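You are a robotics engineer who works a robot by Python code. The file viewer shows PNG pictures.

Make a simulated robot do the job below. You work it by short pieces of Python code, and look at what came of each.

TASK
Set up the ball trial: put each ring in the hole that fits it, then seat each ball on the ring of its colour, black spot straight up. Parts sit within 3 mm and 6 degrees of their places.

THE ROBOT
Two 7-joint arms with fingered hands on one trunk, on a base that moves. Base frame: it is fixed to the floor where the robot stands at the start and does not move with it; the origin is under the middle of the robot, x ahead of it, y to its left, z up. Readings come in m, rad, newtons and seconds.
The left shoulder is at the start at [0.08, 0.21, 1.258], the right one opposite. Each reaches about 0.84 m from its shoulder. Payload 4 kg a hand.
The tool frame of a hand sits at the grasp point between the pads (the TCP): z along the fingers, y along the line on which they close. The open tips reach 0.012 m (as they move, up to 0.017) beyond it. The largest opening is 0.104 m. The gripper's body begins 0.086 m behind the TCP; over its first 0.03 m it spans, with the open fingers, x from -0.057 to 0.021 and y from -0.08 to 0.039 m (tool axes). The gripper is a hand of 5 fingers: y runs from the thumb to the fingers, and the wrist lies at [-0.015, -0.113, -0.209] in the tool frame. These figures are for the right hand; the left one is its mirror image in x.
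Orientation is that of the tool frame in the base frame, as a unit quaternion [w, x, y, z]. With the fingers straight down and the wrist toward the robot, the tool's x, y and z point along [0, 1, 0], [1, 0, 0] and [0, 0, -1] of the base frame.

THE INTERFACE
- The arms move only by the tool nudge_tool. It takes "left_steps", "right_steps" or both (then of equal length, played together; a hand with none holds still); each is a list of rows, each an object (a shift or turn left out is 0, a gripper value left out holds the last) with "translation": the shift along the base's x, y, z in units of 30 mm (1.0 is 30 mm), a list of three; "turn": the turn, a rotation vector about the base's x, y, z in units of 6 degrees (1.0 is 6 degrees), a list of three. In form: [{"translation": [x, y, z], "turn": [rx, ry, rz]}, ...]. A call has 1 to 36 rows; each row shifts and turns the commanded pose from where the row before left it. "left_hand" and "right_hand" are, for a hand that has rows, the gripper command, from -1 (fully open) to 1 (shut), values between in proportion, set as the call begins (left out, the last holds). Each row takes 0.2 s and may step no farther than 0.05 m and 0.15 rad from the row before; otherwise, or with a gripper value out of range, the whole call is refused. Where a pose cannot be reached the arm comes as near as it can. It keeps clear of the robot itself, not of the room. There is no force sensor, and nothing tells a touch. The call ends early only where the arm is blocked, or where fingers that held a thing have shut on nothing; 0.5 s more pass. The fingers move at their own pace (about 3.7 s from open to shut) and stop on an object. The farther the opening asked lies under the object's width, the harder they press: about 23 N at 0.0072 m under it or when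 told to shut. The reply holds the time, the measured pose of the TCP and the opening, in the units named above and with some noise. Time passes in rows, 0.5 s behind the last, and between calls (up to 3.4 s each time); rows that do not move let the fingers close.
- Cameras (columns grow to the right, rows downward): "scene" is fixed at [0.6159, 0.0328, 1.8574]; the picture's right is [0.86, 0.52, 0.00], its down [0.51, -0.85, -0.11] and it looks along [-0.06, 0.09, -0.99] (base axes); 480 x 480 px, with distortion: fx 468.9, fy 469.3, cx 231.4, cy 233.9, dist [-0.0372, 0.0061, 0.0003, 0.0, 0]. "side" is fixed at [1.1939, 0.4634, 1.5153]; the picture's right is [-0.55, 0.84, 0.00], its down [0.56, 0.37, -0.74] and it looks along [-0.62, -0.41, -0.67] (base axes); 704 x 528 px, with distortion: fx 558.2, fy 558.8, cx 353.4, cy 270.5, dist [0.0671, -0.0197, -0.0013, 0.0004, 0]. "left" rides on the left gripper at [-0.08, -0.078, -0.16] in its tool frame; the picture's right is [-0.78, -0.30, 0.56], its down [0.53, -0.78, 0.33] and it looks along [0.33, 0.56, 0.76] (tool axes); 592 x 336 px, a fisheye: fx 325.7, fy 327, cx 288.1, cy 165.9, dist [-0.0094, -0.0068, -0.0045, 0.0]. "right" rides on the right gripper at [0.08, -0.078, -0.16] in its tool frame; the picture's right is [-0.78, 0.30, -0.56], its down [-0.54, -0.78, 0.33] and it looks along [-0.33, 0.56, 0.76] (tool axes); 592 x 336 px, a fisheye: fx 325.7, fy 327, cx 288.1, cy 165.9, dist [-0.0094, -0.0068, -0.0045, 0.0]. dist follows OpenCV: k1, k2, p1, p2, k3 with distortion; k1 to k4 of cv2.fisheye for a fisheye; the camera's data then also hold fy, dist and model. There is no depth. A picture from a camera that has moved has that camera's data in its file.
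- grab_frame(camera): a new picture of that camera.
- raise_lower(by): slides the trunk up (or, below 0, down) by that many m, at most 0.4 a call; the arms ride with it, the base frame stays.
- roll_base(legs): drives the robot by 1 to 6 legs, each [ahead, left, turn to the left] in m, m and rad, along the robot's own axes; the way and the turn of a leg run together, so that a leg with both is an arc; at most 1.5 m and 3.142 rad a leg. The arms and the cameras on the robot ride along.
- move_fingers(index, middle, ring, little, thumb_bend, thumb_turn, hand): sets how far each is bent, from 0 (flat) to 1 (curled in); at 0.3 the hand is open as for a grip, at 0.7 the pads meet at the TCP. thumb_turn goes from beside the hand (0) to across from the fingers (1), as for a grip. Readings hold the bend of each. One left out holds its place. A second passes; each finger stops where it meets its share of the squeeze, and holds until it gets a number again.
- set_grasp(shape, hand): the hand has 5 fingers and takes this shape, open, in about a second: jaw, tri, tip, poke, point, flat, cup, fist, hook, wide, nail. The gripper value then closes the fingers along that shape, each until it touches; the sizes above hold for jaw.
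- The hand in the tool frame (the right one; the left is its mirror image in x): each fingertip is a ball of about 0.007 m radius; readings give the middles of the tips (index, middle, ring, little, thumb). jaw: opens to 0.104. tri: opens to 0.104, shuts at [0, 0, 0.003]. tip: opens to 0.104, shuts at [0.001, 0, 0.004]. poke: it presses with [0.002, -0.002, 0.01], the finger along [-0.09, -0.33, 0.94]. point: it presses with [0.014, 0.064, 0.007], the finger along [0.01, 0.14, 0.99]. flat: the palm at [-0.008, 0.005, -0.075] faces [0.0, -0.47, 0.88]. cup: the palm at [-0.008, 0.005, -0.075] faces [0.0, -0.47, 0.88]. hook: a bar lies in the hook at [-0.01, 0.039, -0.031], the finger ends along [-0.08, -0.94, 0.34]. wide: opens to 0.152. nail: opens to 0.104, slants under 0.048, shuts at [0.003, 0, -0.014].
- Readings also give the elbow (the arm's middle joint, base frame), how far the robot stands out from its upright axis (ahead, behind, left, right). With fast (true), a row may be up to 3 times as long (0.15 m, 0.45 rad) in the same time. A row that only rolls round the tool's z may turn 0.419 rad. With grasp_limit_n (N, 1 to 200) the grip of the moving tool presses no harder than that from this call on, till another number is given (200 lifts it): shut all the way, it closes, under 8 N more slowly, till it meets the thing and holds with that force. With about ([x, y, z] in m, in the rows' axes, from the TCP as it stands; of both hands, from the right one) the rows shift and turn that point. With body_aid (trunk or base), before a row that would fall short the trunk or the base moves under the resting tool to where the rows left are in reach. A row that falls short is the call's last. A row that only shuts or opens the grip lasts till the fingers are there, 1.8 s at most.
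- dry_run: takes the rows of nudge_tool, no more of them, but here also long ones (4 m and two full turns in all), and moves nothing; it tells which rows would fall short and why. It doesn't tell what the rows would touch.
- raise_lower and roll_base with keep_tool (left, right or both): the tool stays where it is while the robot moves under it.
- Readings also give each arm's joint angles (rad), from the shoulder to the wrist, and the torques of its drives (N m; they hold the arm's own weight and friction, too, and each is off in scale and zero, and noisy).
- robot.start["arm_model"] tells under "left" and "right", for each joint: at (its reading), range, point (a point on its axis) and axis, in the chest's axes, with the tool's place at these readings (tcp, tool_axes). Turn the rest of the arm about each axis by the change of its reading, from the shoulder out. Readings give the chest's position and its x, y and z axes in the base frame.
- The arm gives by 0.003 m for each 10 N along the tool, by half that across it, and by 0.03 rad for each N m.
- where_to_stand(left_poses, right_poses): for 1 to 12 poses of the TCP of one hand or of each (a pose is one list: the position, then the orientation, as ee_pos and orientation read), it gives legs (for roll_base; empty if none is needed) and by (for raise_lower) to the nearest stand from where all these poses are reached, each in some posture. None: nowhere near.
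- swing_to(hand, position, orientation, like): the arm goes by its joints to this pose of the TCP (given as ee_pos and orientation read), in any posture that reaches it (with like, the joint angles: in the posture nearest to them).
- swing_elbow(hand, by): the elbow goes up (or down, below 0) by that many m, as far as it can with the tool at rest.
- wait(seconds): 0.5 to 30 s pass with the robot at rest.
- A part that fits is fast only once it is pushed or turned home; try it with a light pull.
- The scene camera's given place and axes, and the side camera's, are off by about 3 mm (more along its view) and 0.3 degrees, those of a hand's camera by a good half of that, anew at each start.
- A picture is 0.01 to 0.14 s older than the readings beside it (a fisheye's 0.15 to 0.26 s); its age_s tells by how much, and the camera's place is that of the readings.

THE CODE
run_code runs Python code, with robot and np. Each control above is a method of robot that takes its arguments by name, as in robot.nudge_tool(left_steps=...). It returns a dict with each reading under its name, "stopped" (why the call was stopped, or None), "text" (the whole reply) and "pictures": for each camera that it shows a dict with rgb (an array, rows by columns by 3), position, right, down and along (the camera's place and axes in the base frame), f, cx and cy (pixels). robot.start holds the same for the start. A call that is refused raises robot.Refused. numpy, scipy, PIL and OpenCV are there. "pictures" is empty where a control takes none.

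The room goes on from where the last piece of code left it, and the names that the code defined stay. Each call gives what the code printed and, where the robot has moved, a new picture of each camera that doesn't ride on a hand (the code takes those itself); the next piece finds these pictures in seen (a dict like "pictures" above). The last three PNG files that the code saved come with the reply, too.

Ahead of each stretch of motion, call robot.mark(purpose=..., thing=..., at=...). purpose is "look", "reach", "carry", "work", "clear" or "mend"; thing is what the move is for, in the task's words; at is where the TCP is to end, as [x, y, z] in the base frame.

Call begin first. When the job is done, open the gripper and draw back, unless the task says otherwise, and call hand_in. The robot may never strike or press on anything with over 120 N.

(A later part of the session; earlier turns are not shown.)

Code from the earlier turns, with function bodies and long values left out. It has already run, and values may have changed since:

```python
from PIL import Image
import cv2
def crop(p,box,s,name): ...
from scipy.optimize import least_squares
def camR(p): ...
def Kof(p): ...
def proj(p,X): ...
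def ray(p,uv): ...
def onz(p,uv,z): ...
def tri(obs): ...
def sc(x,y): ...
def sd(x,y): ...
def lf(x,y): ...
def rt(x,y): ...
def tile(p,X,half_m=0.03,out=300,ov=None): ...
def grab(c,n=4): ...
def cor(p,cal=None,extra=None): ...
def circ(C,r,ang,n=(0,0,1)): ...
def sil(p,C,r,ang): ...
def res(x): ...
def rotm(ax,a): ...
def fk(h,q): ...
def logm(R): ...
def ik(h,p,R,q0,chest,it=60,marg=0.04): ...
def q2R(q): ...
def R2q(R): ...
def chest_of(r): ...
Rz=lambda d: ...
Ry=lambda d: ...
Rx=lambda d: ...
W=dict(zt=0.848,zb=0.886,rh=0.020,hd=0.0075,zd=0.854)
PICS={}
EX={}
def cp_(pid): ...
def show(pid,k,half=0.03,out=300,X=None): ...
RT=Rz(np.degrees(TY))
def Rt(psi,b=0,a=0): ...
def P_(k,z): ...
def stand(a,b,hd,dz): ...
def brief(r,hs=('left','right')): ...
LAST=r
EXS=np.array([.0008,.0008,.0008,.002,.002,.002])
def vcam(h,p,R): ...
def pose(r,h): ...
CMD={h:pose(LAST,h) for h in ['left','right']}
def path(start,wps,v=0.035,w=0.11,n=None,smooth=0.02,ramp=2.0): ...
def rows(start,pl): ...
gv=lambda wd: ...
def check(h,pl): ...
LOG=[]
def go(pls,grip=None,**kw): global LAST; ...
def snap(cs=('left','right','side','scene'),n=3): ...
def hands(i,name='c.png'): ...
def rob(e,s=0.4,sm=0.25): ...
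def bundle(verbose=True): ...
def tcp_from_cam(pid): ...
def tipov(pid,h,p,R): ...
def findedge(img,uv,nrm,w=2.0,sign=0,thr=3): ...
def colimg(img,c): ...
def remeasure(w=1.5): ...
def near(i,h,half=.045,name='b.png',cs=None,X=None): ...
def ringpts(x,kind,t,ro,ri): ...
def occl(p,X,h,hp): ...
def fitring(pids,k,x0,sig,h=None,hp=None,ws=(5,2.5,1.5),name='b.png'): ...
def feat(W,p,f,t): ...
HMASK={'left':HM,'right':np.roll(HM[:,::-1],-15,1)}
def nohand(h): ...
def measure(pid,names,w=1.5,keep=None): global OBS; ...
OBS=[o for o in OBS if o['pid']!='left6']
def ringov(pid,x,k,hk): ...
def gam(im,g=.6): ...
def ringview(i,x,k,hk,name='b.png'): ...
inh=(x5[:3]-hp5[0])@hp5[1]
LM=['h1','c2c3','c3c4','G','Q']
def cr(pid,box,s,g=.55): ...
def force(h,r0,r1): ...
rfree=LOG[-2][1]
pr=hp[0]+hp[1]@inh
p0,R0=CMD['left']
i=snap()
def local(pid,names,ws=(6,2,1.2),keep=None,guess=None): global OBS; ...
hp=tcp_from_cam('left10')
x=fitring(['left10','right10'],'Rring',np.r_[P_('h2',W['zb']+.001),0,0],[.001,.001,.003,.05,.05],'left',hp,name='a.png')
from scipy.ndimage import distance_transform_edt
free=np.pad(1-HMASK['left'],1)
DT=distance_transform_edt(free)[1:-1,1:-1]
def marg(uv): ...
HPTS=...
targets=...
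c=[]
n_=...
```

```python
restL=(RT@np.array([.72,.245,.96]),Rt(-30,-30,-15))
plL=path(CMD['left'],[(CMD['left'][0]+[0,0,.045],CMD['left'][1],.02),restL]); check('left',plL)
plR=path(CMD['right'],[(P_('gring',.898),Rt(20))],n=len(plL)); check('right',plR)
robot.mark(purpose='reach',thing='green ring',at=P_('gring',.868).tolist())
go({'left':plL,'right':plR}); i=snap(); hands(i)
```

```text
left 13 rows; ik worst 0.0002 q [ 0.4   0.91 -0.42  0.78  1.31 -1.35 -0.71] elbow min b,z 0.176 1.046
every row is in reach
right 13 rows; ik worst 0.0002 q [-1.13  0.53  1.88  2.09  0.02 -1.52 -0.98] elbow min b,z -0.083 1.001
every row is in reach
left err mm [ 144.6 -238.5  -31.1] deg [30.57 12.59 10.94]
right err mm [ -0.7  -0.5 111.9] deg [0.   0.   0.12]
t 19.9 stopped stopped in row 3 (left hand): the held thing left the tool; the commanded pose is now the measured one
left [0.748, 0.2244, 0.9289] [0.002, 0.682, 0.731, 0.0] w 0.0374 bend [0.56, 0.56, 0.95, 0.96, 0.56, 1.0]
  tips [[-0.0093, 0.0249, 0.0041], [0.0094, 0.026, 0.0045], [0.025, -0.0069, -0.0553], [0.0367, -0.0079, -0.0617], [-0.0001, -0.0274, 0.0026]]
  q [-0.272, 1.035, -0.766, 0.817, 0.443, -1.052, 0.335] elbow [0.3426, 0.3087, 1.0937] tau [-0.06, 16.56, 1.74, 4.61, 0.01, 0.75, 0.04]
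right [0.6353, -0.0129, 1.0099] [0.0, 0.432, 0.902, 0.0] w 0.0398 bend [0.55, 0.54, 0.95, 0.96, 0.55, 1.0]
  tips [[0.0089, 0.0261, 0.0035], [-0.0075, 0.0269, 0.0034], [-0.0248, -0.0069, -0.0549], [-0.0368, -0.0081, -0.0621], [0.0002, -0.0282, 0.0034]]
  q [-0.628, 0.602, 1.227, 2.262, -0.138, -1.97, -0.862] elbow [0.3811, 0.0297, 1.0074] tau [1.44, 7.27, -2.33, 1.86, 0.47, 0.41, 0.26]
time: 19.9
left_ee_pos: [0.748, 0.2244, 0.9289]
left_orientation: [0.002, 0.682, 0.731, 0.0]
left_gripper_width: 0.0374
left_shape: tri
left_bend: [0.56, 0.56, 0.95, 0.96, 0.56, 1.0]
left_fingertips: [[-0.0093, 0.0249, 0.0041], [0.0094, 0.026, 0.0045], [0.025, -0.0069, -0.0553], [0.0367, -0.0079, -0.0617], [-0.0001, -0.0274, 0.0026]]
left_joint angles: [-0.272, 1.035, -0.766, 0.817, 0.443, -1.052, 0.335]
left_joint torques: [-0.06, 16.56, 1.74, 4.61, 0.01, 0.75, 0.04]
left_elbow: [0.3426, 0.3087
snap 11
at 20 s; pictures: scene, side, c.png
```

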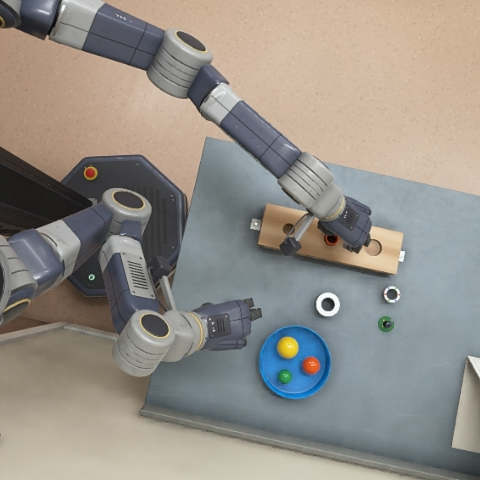

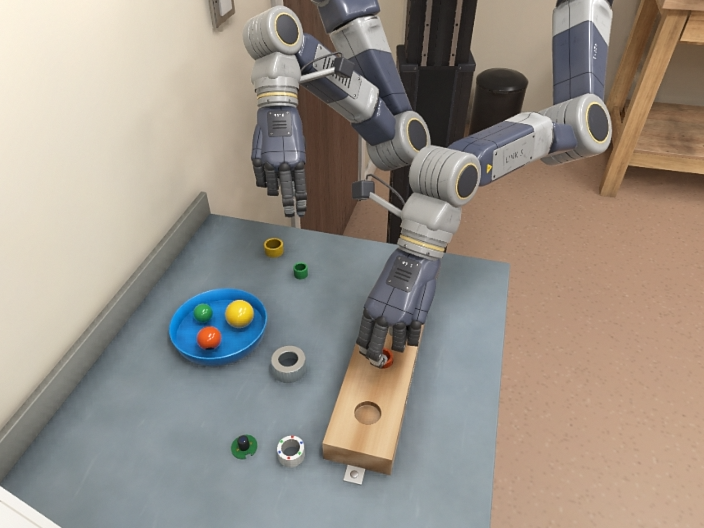

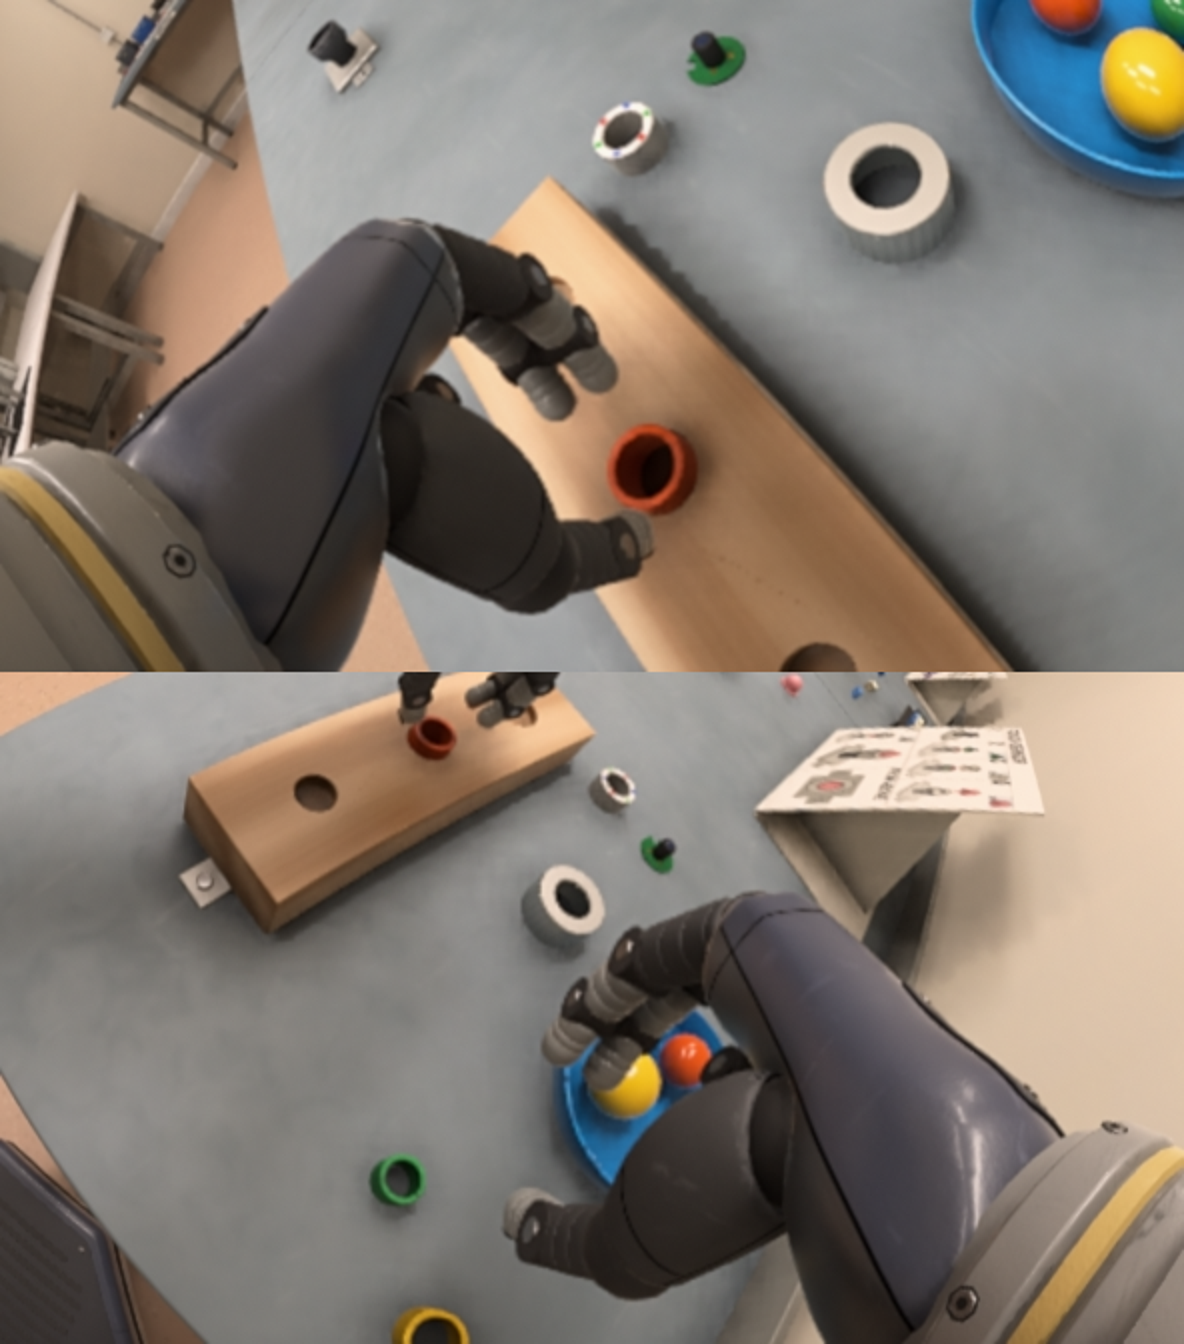

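```python
local('left11',LM); local('right11',['h1','gring','c4c1','G','Q'])
for h in CMD:
    a=tcp_from_cam(h+'11'); b=pose(LAST,h); print(a[0],b[0]); CMD[h]=(a[0],b[1])
_go=go
def go(pls,grip=None,**kw):
    r=_go(pls,grip,**kw)
    if r['stopped']:
        for h in pls: CMD[h]=pose(r,h)
        raise RuntimeError(r['stopped'])
    return r
plL=path(CMD['left'],[(CMD['left'][0]+[0,0,.02],CMD['left'][1],.025),restL])
plR=path(CMD['right'],[(P_('gring',.898),Rt(15))],n=len(plL))
go({'left':plL,'right':plR}); i=snap(); hands(i)
```

```text
left11 EX [ 2.45  0.44  4.24  3.12  1.37 -0.27] n 178 rms 0.77
right11 EX [ 1.48 -0.94 -2.15  0.99 -0.87 -1.22] n 286 rms 0.72
[0.7489 0.2251 0.9246] [0.748  0.2244 0.9289]
[ 0.6362 -0.0127  1.0117] [ 0.6353 -0.0129  1.0099]
left err mm [ 1.8 -1.4  3.6] deg [-0.18  0.06 -0.05]
right err mm [-0.8 -0.1 -2.1] deg [-0.2   0.11 -0.01]
t 23.3 stopped None
left [0.6052, 0.4615, 0.9636] [0.261, 0.719, 0.633, -0.12] w 0.0375 bend [0.56, 0.56, 0.95, 0.96, 0.55, 1.0]
  tips [[-0.0095, 0.0257, 0.0038], [0.0094, 0.026, 0.0045], [0.025, -0.0069, -0.0553], [0.0367, -0.0079, -0.0617], [-0.0001, -0.0274, 0.0026]]
  q [0.387, 0.899, -0.393, 0.822, 1.271, -1.367, -0.677] elbow [0.2298, 0.4066, 1.0591] tau [-0.36, 14.89, 1.27, 5.36, 1.2, 0.36, 0.08]
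right [0.6352, -0.0125, 0.8959] [0.0, 0.472, 0.882, -0.002] w 0.0398 bend [0.55, 0.54, 0.95, 0.96, 0.55, 1.0]
  tips [[0.0089, 0.0261, 0.0035], [-0.0075, 0.0269, 0.0034], [-0.0248, -0.0069, -0.0549], [-0.0368, -0.0081, -0.0621], [0.0002, -0.0282, 0.0034]]
  q [-1.297, 0.438, 1.955, 2.11, 0.04, -1.457, -0.794] elbow [0.2802, -0.0092, 0.9898] tau [1.82, 3.08, -2.38, 3.59, 0.43, 0.39, 0.21]
snap 12
at 23 s; pictures: scene, side, c.png
```

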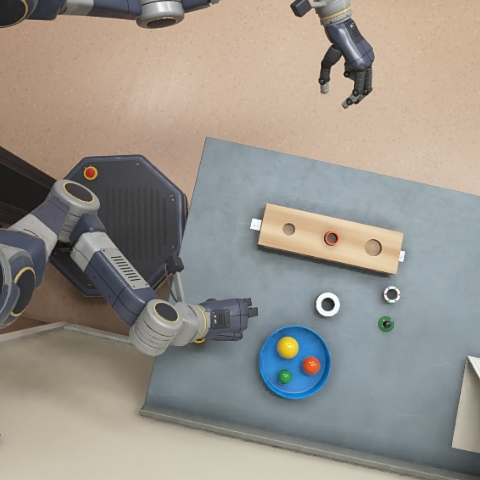

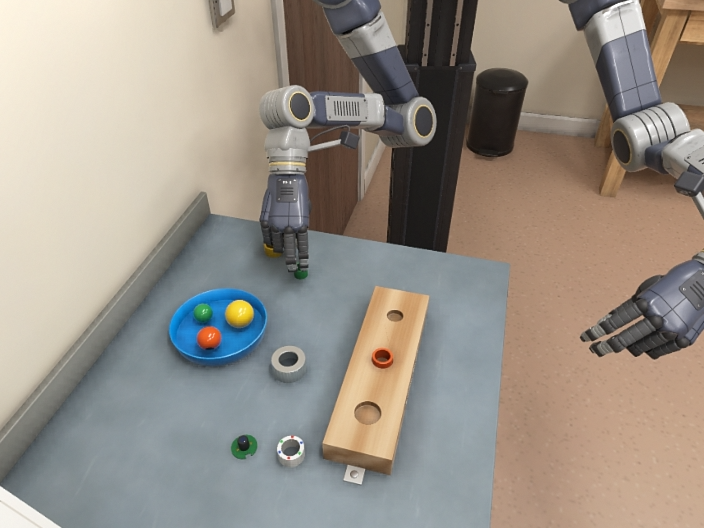

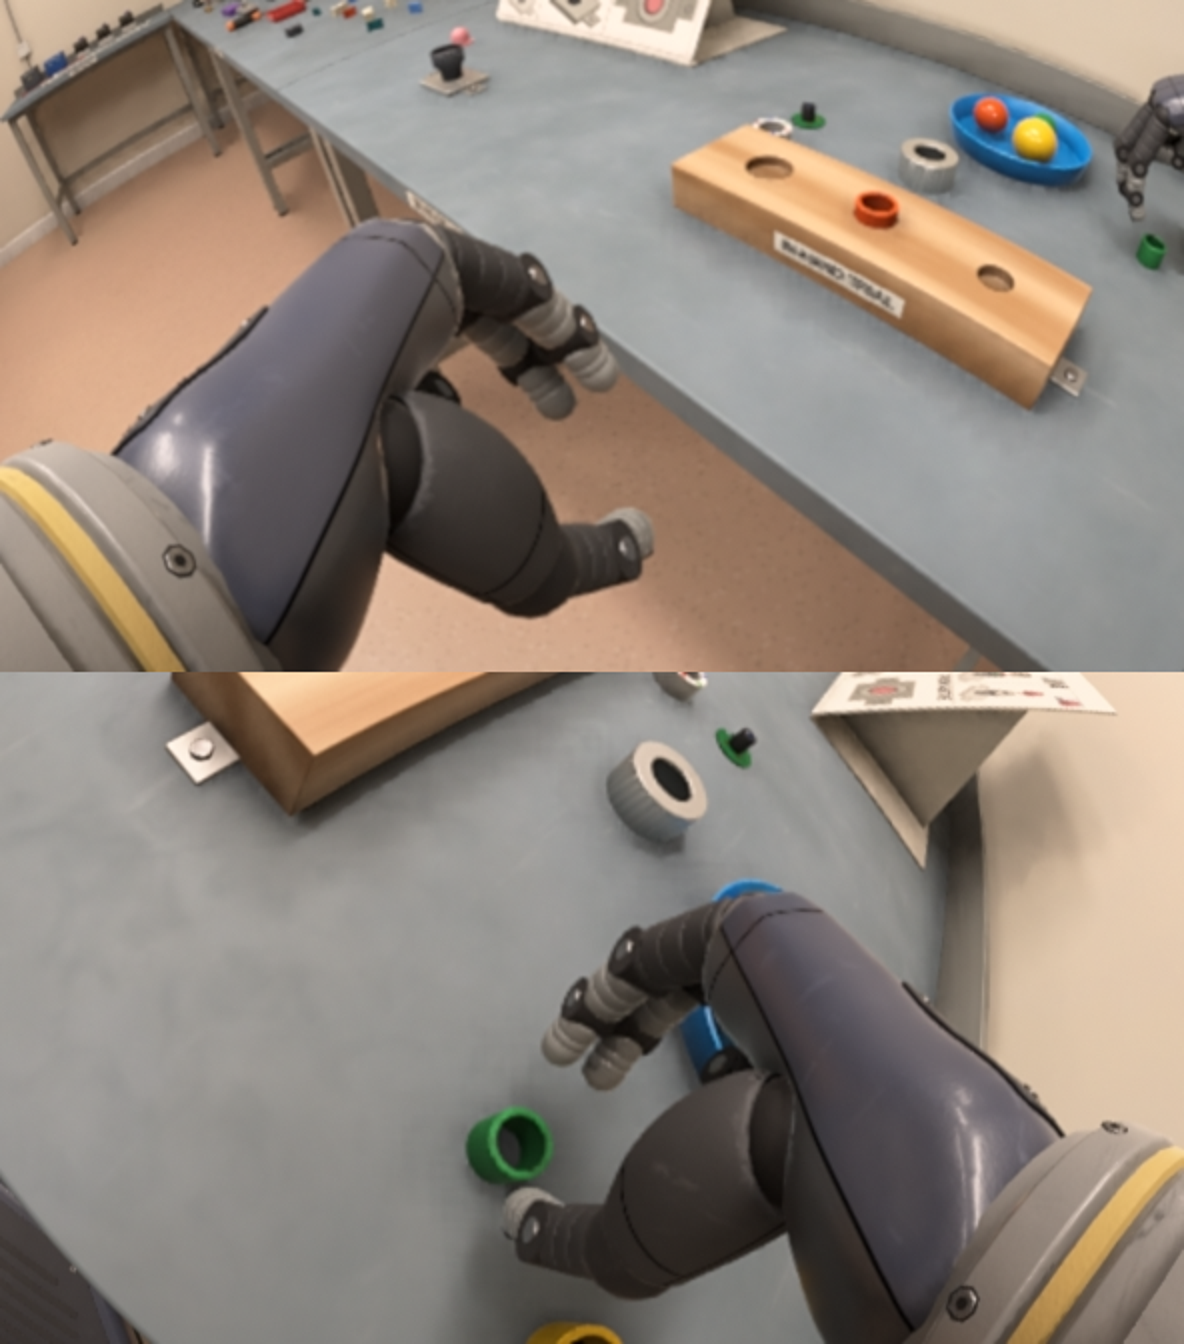

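```python
OBS=[o for o in OBS if o['pid'] not in('left11','right11','left8','right8')]
ALL=lambda e: np.ones(len(e),bool)
local('left12',['h1','h3','G','c1c2','c2c3','gring','rball']); local('right12',['gring','G','c1c2','c2c3'],keep=ALL)
bundle()
hp=tcp_from_cam('right12'); print('tcp',hp[0],hp[0]-CMD['right'][0],np.degrees(logm(hp[1]@CMD['right'][1].T)))
xR=fitring(['left12','side12','scene12','left10'],'Rring',np.r_[P_('h2',W['zb']+.001),0,0],[.001,.001,.003,.05,.05],name='a.png')
Image.fromarray(np.hstack([tile(cp_('right12'),hp[0],.045,500,tipov('right12','right',*hp)),tile(cp_('left12'),hp[0],.045,500,tipov('left12','right',*hp)),show('right12','gring',out=500)])).save('b.png')
```

```text
left12 EX [-1.56  3.67 -1.38 -2.67  1.59  0.98] n 316 rms 0.92
right12 EX [-0.48  1.02 -0.53 -2.33 -1.99 -0.13] n 203 rms 0.8
rms 0.4868137750849559
scene [ 0.6202  0.0887 -3.2893  4.1257 -1.5096 -1.0364] [1.5 1.5 1.5 1.5 1.5 1. ]
side [ 1.2845  0.0145 -2.365   1.2321 -1.4125  2.5646] [1.  1.  1.3 0.8 0.9 0.8]
left [ 0.1072 -0.5454 -2.5868  0.7065  0.1652 -1.0439] [0.7 0.7 0.9 0.9 0.9 1. ]
right [-0.3945 -1.7651 -1.0081  1.4795 -0.9314 -1.2169] [0.7 0.7 0.9 1.  0.9 1. ]
zt 851.71; zb 888.09; rh 17.76; hd 8.33; zd 854.00; h1x 661.12; h1y 192.92; h1r 12.71; h2x 746.36; h2y 221.74; h2r 14.99; h3x 831.59; h3y 250.55; h3r 17.70; gringx 635.17; gringy -12.07; gringr 11.89; rringx 623.75; rringy 310.47; rringr 14.32; yringx 611.67; yringy -91.51; yringr 16.94; gringi 9.28; rringi 10.94; yringi 13.40; gballx 808.67; gbally -72.76; gballz 870.54; gballr 14.39; rballx 843.94; rbally -24.66; rballz 874.29; rballr 17.22; yballx 783.32; ybally -18.18; yballz 876.99; yballr 22.05; Rringx 711.22; Rringy 293.61; Rringr 14.41; Rringi 11.10; Gx 811.07; Gy 101.10; Gz 875.51; Gr 24.63; Gi 13.89; Qx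 918.32; Qy 189.24; Qz 869.01; Qr 17.15; Qi 11.35
left10 [-0.64 -0.59 -0.42  1.42 -1.13  1.  ]
right10 [-0.11 -0.16  0.23  0.09 -0.01  0.54]
left12 [-0.46  1.58 -0.58 -1.03  0.69  0.04]
right12 [ 0.23  0.13 -1.07  0.13 -0.57 -0.33]
tcp [ 0.6359 -0.0121  0.8949] [-0.0001  0.0003 -0.0031] [-0.0885  0.119   0.0583]
ring [747.01 221.57 889.56] tilt deg [0.7 0.1] rms 0.64 sd [0.06 0.06 0.07 5.38 5.51]
at 23 s; pictures: a.png, b.png
```

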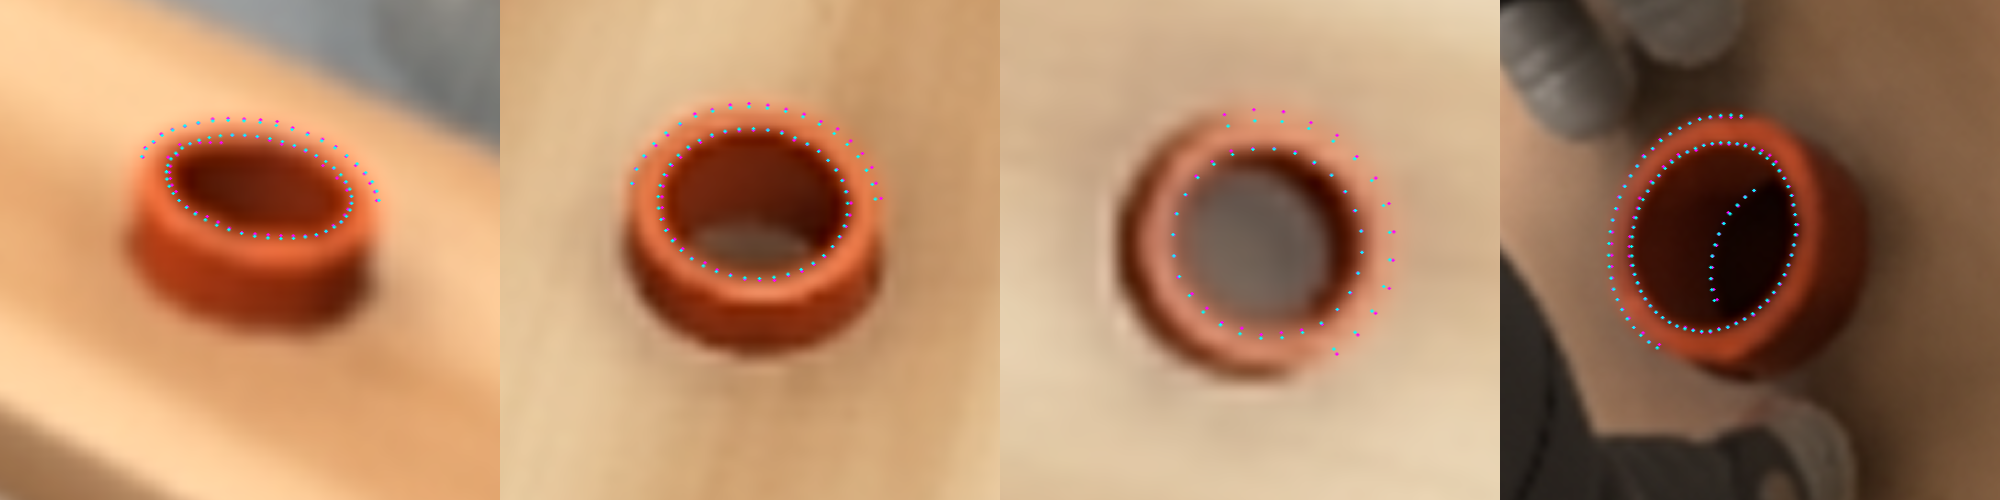

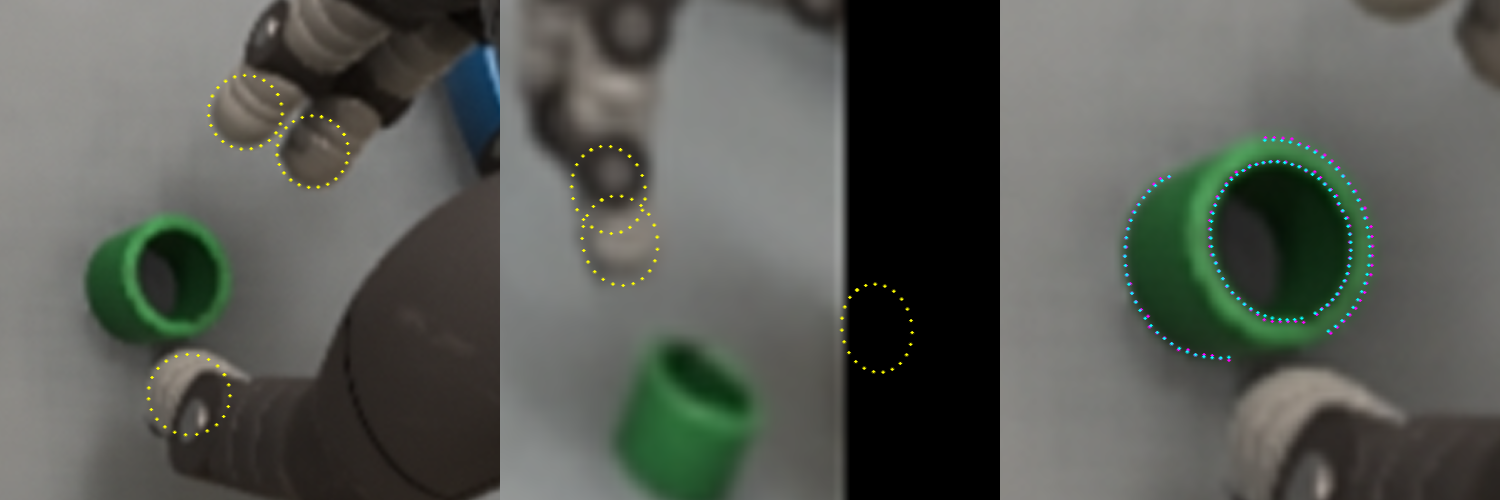

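```python
W['rh']=.018
offR=np.array([-.0002,.0002,-.0026])
R=Rt(15); tgt=P_('gring',W['zt']+.017)
robot.mark(purpose='reach',thing='green ring',at=tgt.tolist())
go({'right':path(CMD['right'],[(tgt-offR,R)],v=.015)})
go({'right':[CMD['right']]},{'right':1},grasp_limit_n=8)
i=snap()
local('right%d'%i,['G','c1c2','c2c3']); hp=tcp_from_cam('right%d'%i); print('tcp',hp[0],hp[0]-CMD['right'][0])
local('left%d'%i,['h1','h3','G','c1c2','c2c3','rball'])
x=fitring(['right%d'%i,'left%d'%i],'gring',np.r_[P_('gring',W['zt']+.009),0,0],[.003,.003,.0001,.05,.05],'right',hp,name='a.png')
inh=(x[:3]-hp[0])@hp[1]; print('in hand',inh,np.r_[x[3:],1]@hp[1]); near(i,'right')
```

```text
right err mm [-0.1  1.  -3.5] deg [-0.2   0.11 -0.01]
t 24.6 stopped None
right [0.6353, -0.0113, 0.8678] [0.0, 0.472, 0.882, -0.002] w 0.0398 bend [0.55, 0.54, 0.95, 0.96, 0.55, 1.0]
  tips [[0.0089, 0.0261, 0.0035], [-0.0075, 0.0269, 0.0034], [-0.0248, -0.0069, -0.0549], [-0.0368, -0.0081, -0.0621], [0.0002, -0.0282, 0.0034]]
  q [-1.361, 0.48, 2.07, 2.051, 0.058, -1.356, -0.862] elbow [0.2687, -0.0022, 0.9967] tau [1.48, 2.82, -2.47, 4.22, 0.5, 0.33, 0.28]
right err mm [-0.1  0.9 -3.2] deg [-0.2   0.11 -0.01]
t 26.3 stopped None
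right [0.6353, -0.0114, 0.8681] [0.0, 0.472, 0.882, -0.002] w 0.0168 bend [0.66, 0.64, 0.98, 0.99, 0.62, 1.0]
  tips [[0.0093, 0.0117, 0.0041], [-0.0091, 0.0149, 0.0041], [-0.0252, -0.0068, -0.0597], [-0.0359, -0.0062, -0.066], [-0.0006, -0.0177, 0.0032]]
  q [-1.361, 0.48, 2.068, 2.051, 0.058, -1.356, -0.862] elbow [0.2691, -0.0011, 0.9959] tau [1.38, 3.28, -2.36, 3.87, 0.53, 0.31, 0.22]
snap 13
right13 EX [-0.93 -0.46 -0.19 -0.97  1.47  0.64] n 66 rms 0.9
tcp [ 0.6352 -0.0112  0.868 ] [-0.0002  0.0011 -0.0033]
left13 EX [-0.68  2.09 -0.28 -1.28 -0.02  1.19] n 259 rms 0.85
ring [634.7  -12.87 860.8 ] tilt deg [ 0.7 -0.7] rms 0.71 sd [0.1  0.06 0.12 5.96 7.06]
in hand [-0.0011 -0.0013  0.0072] [-0.0157 -0.0012 -1.    ]
at 26 s; pictures: scene, side, a.png, b.png
```

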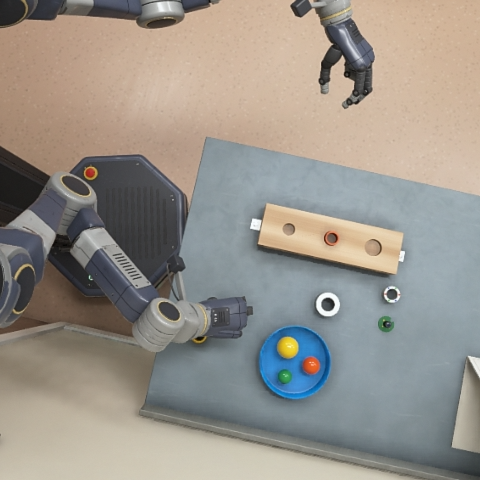

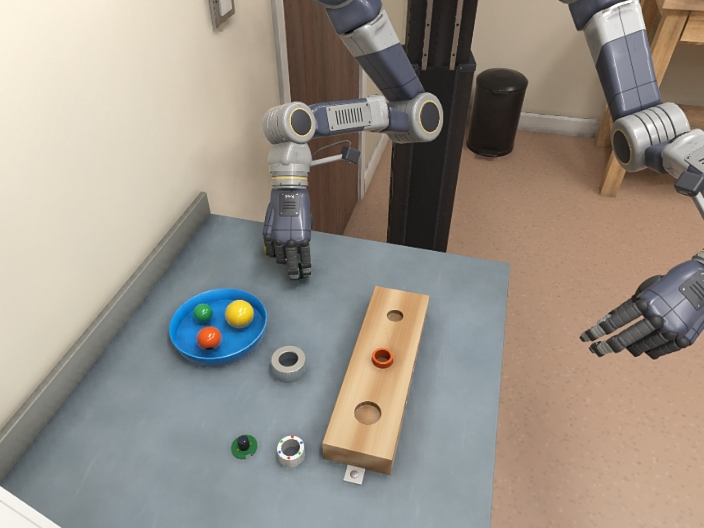

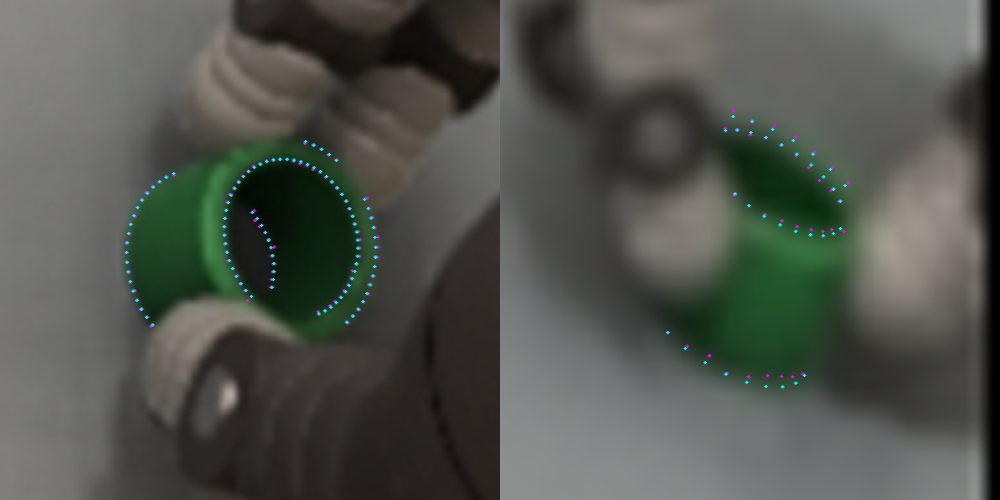

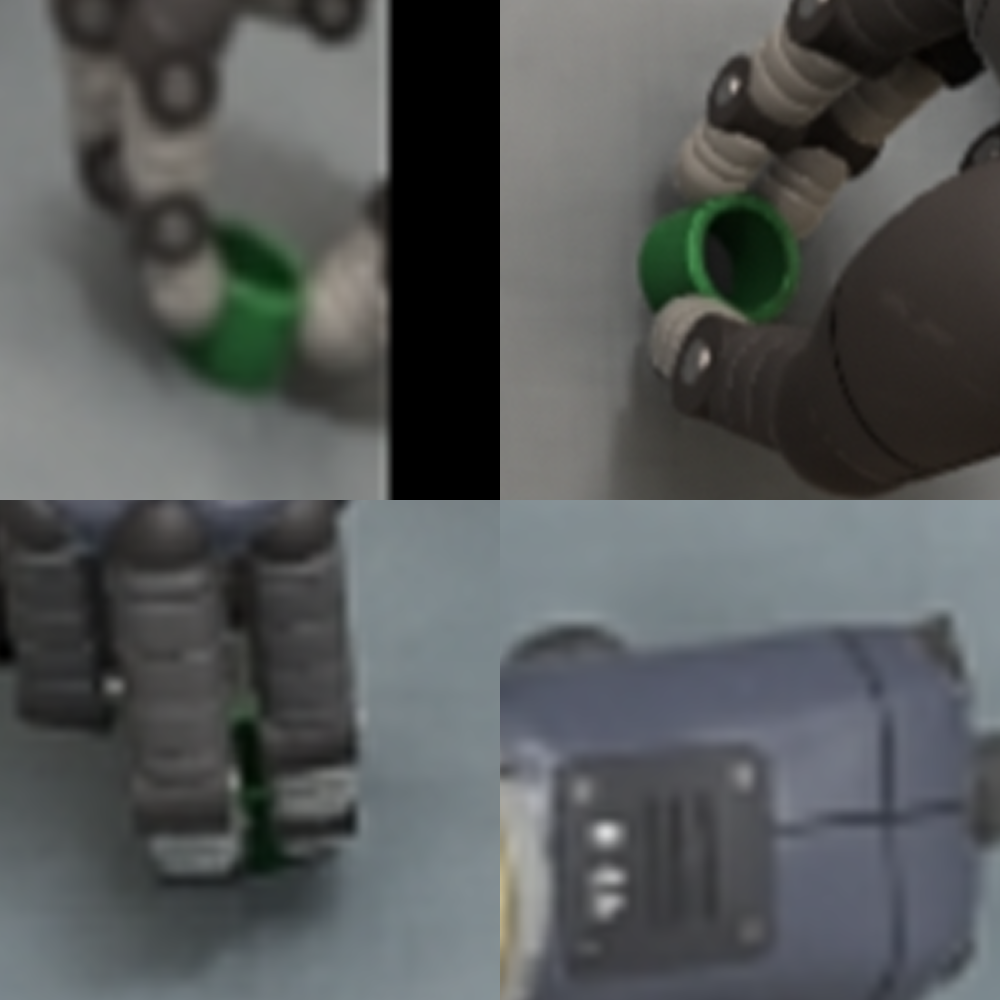

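```python
offR=np.array([-.0002,.0008,-.003])
R=Rt(15); tgt=P_('h1',W['zb']+.009+.004)-R@inh
pl=path(CMD['right'],[(CMD['right'][0]+[0,0,.04],R,.02),(tgt-offR+[0,0,.025],R,.035),(tgt-offR,R,.012)]); check('right',pl)
print([(p@RT).round(3).tolist() for p,_ in pl])
robot.mark(purpose='carry',thing='green ring',at=(tgt-[0,0,.008]).tolist())
go({'right':pl}); rfree=LAST; i=snap()
LML=['h3','c1c2','c2c3','rball','yball']
local('right%d'%i,['c1c2','c2c3','c3c4','h3']); hp=tcp_from_cam('right%d'%i); print('tcp',hp[0],hp[0]-CMD['right'][0])
hands(i); near(i,'right')
```

```text
right 12 rows; ik worst 0.0002 q [-1.11  0.72  1.29  1.68 -0.51 -1.22 -0.34] elbow min b,z -0.106 0.986
every row is in reach
[[0.598, -0.215, 0.876], [0.598, -0.215, 0.892], [0.602, -0.207, 0.907], [0.613, -0.184, 0.916], [0.629, -0.152, 0.92], [0.644, -0.121, 0.924], [0.659, -0.089, 0.928], [0.675, -0.058, 0.932], [0.686, -0.035, 0.932], [0.689, -0.029, 0.923], [0.689, -0.029, 0.914], [0.689, -0.029, 0.911]]
right err mm [ 0.7 -0.5 -2. ] deg [-0.11 -0.2   0.1 ]
t 29.6 stopped None
right [0.6625, 0.1933, 0.9093] [0.002, 0.471, 0.882, 0.0] w 0.0148 bend [0.66, 0.64, 1.0, 1.0, 0.63, 1.0]
  tips [[0.0093, 0.0117, 0.0041], [-0.0079, 0.0148, 0.004], [-0.0248, -0.0043, -0.0663], [-0.0379, -0.0057, -0.0705], [-0.0006, -0.0177, 0.0032]]
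  q [-1.14, 0.724, 1.33, 1.698, -0.511, -1.21, -0.353] elbow [0.2931, 0.0564, 1.0321] tau [2.07, 9.52, -4.13, 3.13, 0.26, 0.47, 0.21]
snap 14
right14 EX [-1.26  0.44 -0.59  0.51  3.61  1.44] n 87 rms 0.49
tcp [0.6614 0.1942 0.9092] [-0.0004  0.0004 -0.0021]
at 30 s; pictures: scene, side, c.png, b.png
```

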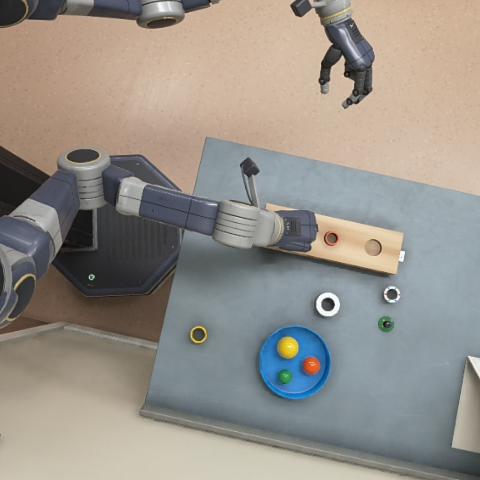

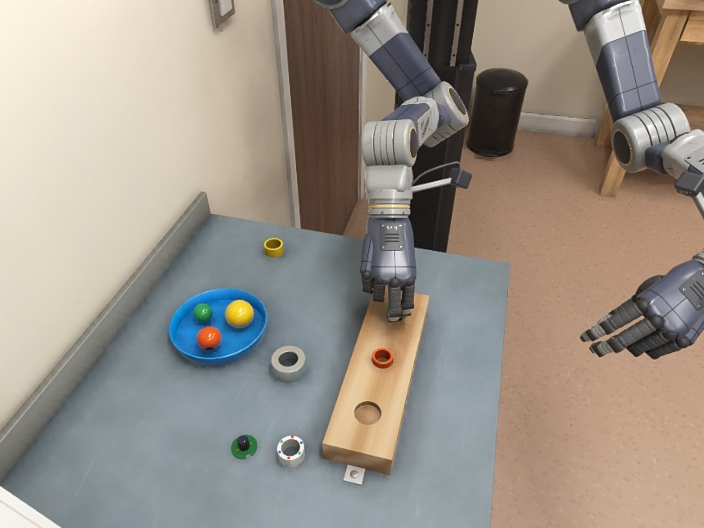

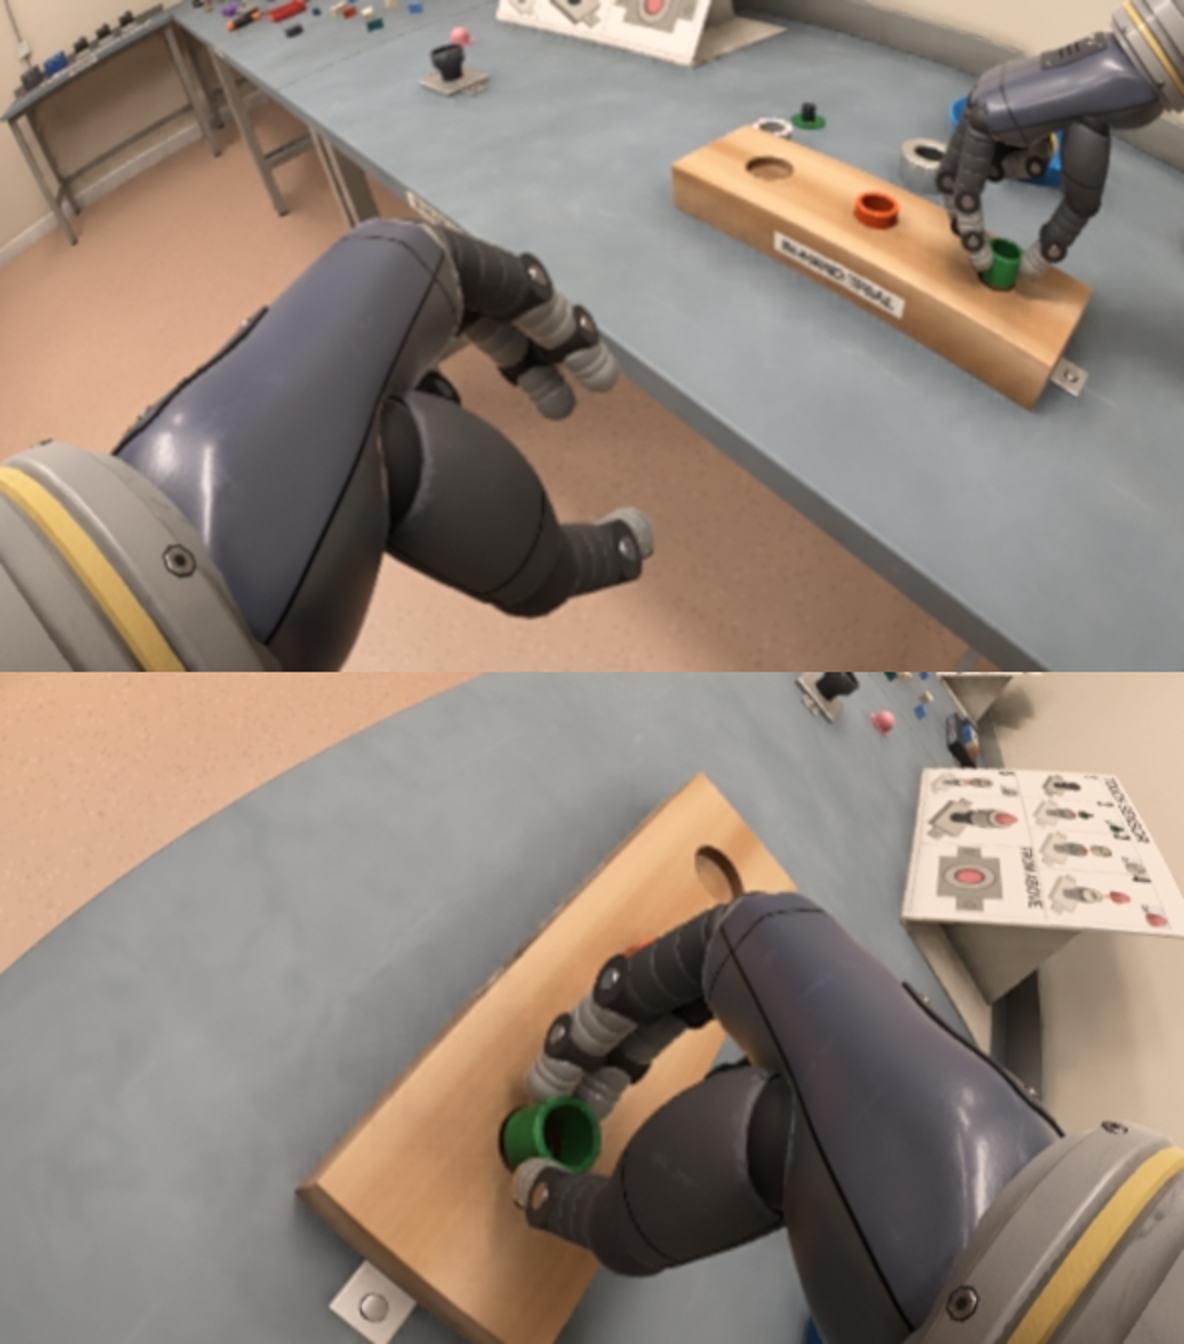

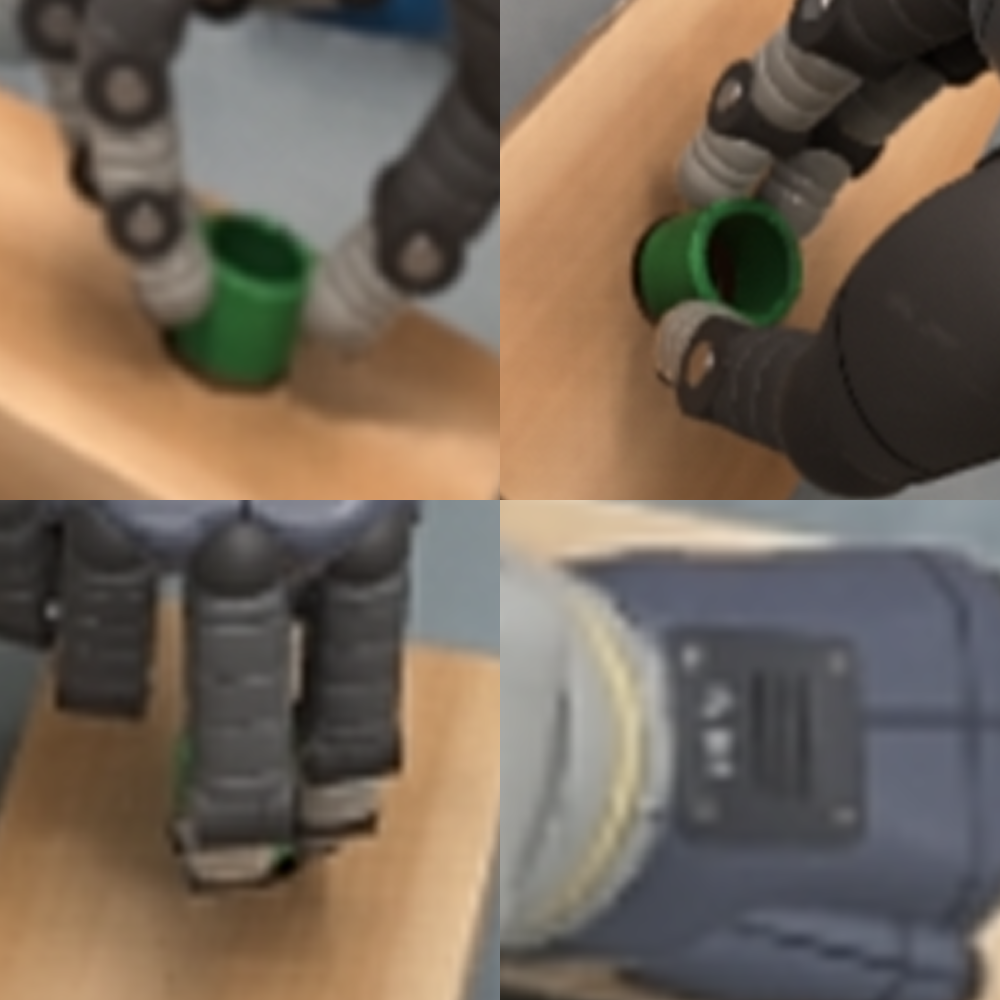

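```python
def alignL(pid,ref='left12'):
    g=lambda p: cv2.cvtColor(PICS[p]['rgbf'].astype(np.float32),cv2.COLOR_RGB2GRAY)
    hpf=lambda a: np.clip(128+250*(np.log(a+10)-cv2.GaussianBlur(np.log(a+10),(0,0),4)),0,255).astype(np.uint8)
    a,b=hpf(g(ref)),hpf(g(pid)); m=np.zeros_like(a); m[5:215,325:585]=1; m[5:60,200:400]=1; m[30:150,548:]=0; m[40:95,470:550]=0
    pts=cv2.goodFeaturesToTrack(a,150,.02,4,mask=m); nx,s,e=cv2.calcOpticalFlowPyrLK(a,b,pts,None,winSize=(13,13),maxLevel=1); ok=(s.ravel()==1)&(e.ravel()<12)
    c=cp_(ref); X=onz(c,pts[ok,0],.875); U=nx[ok,0]
    for k in ['position','right','down','along']: PICS[pid][k]=PICS[ref][k]
    o=least_squares(lambda x: np.r_[((proj(cor(PICS[ref],extra=EX[ref]+x),X)-U)/.2).ravel(),x/np.array([.0005]*3+[.001]*3)],np.zeros(6),x_scale=.001,loss='cauchy')
    EX[pid]=EX[ref]+o.x; print(pid,'align',(o.x*1000).round(2),ok.sum(),np.median(np.abs(o.fun)).round(2))
alignL('left14')
pr=hp[0]+hp[1]@inh; print('pred',pr*1000,'hole',P_('h1',W['zb'])*1000)
x=fitring(['right14'],'gring',np.r_[pr,0,0],[.003,.003,.0001,.05,.05],'right',hp,name='a.png')
x=fitring(['right14','left14'],'gring',np.r_[pr,0,0],[.003,.003,.002,.05,.05],'right',hp,name='a.png')
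ringview(14,x,'gring','h1')
```

```text
left14 align [-0.07 -0.2   0.08 -0.12 -0.01  0.1 ] 102 0.21
pred [660.8971 192.5541 901.9928] hole [661.1182 192.9192 888.089 ]
ring [660.34 192.59 902.08] tilt deg [-0.  -2.7] rms 0.91 sd [0.12 0.06 0.14 5.75 6.97]
ring [661.35 192.38 900.65] tilt deg [-0.1 -2.4] rms 1.1 sd [0.13 0.07 0.17 5.2  6.87]
at 30 s; pictures: a.png, b.png
```

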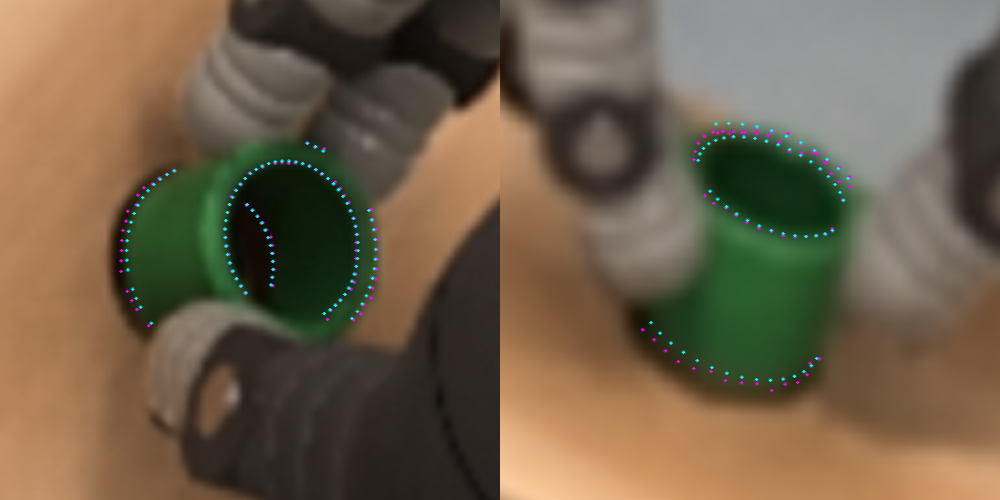

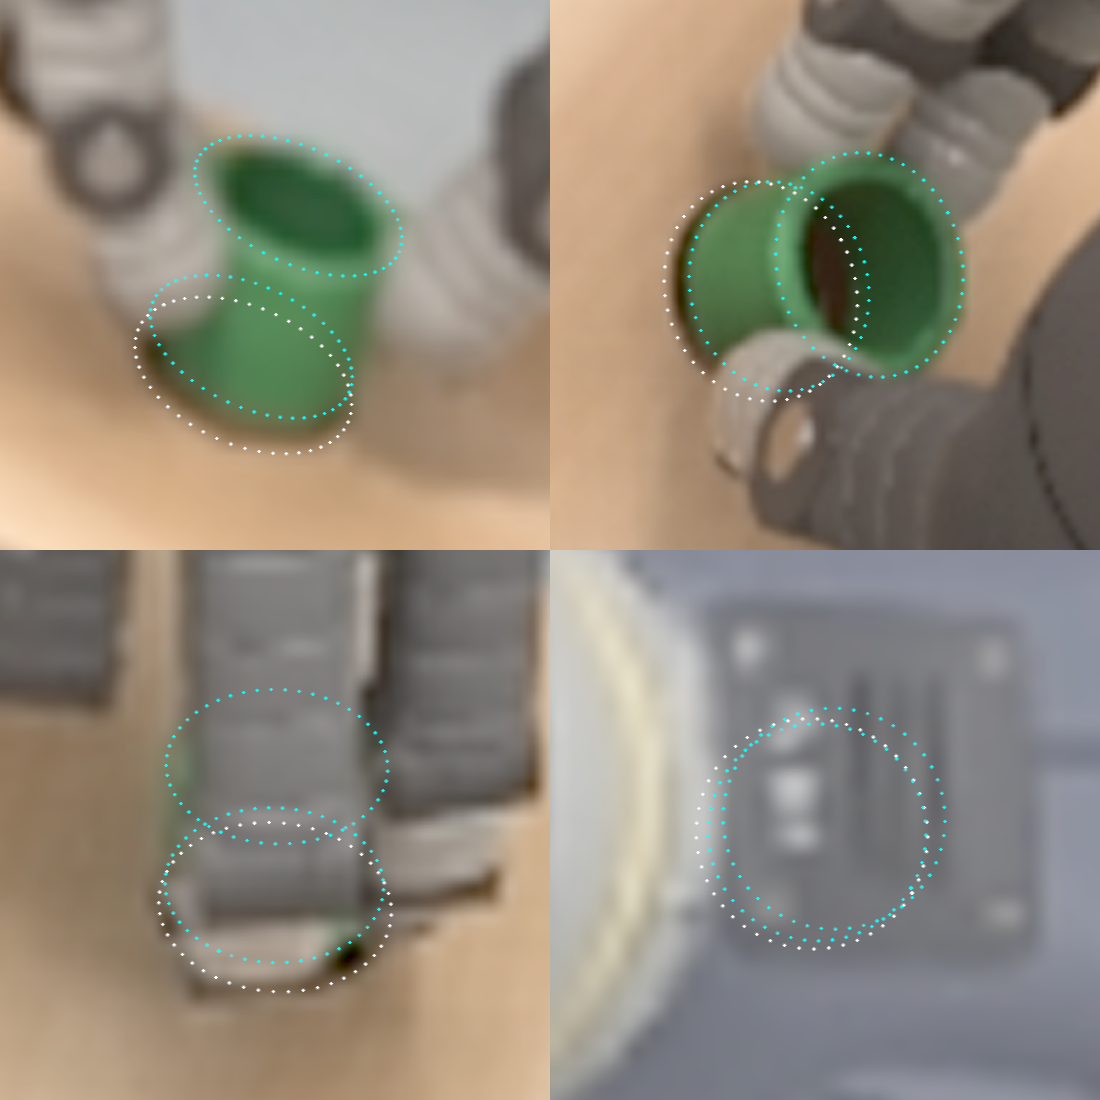

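```python
p0,R0=CMD['right']
go({'right':path(CMD['right'],[(p0+[.0004,0,-.002],R0),(p0+[.0004,0,-.008],R0)],v=.003,ramp=1)}); i=snap()
local('right%d'%i,['c1c2','c2c3','c3c4','h3']); hp=tcp_from_cam('right%d'%i); print('tcp',hp[0],hp[0]-CMD['right'][0]); alignL('left%d'%i)
print(force('right',rfree,LAST))
pr=hp[0]+hp[1]@inh; print('pred',pr)
x=fitring(['right%d'%i,'left%d'%i],'gring',np.r_[pr,0,0],[.003,.003,.002,.05,.05],'right',hp,name='a.png'); ringview(i,x,'gring','h1')
```

```text
right err mm [-0.4  0.2  0.4] deg [-0.01 -0.26 -0.01]
t 30.6 stopped None
right [0.6618, 0.194, 0.9037] [0.002, 0.472, 0.882, 0.001] w 0.0149 bend [0.66, 0.64, 1.0, 1.0, 0.63, 1.0]
  tips [[0.0093, 0.0117, 0.0041], [-0.0079, 0.0148, 0.004], [-0.0248, -0.0043, -0.0663], [-0.0379, -0.0057, -0.0705], [0.0009, -0.0183, 0.0034]]
  q [-1.145, 0.71, 1.337, 1.684, -0.499, -1.189, -0.344] elbow [0.2905, 0.0541, 1.0296] tau [2.39, 7.28, -2.03, 1.71, -0.42, 0.12, 0.19]
snap 15
right15 EX [ 0.65  0.31 -1.47 -0.62 -0.71  1.95] n 92 rms 0.53
tcp [0.662  0.1943 0.9038] [-0.0002  0.0005  0.0005]
left15 align [-0.    0.08 -0.8  -0.45  0.19 -0.02] 102 0.26
[-1.3857  0.7173  6.8438]
pred [0.6616 0.1927 0.8966]
ring [661.92 192.11 896.82] tilt deg [-2.3  3.7] rms 1.05 sd [ 0.17  0.1   0.23  5.78 10.16]
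at 31 s; pictures: scene, side, a.png, b.png
```

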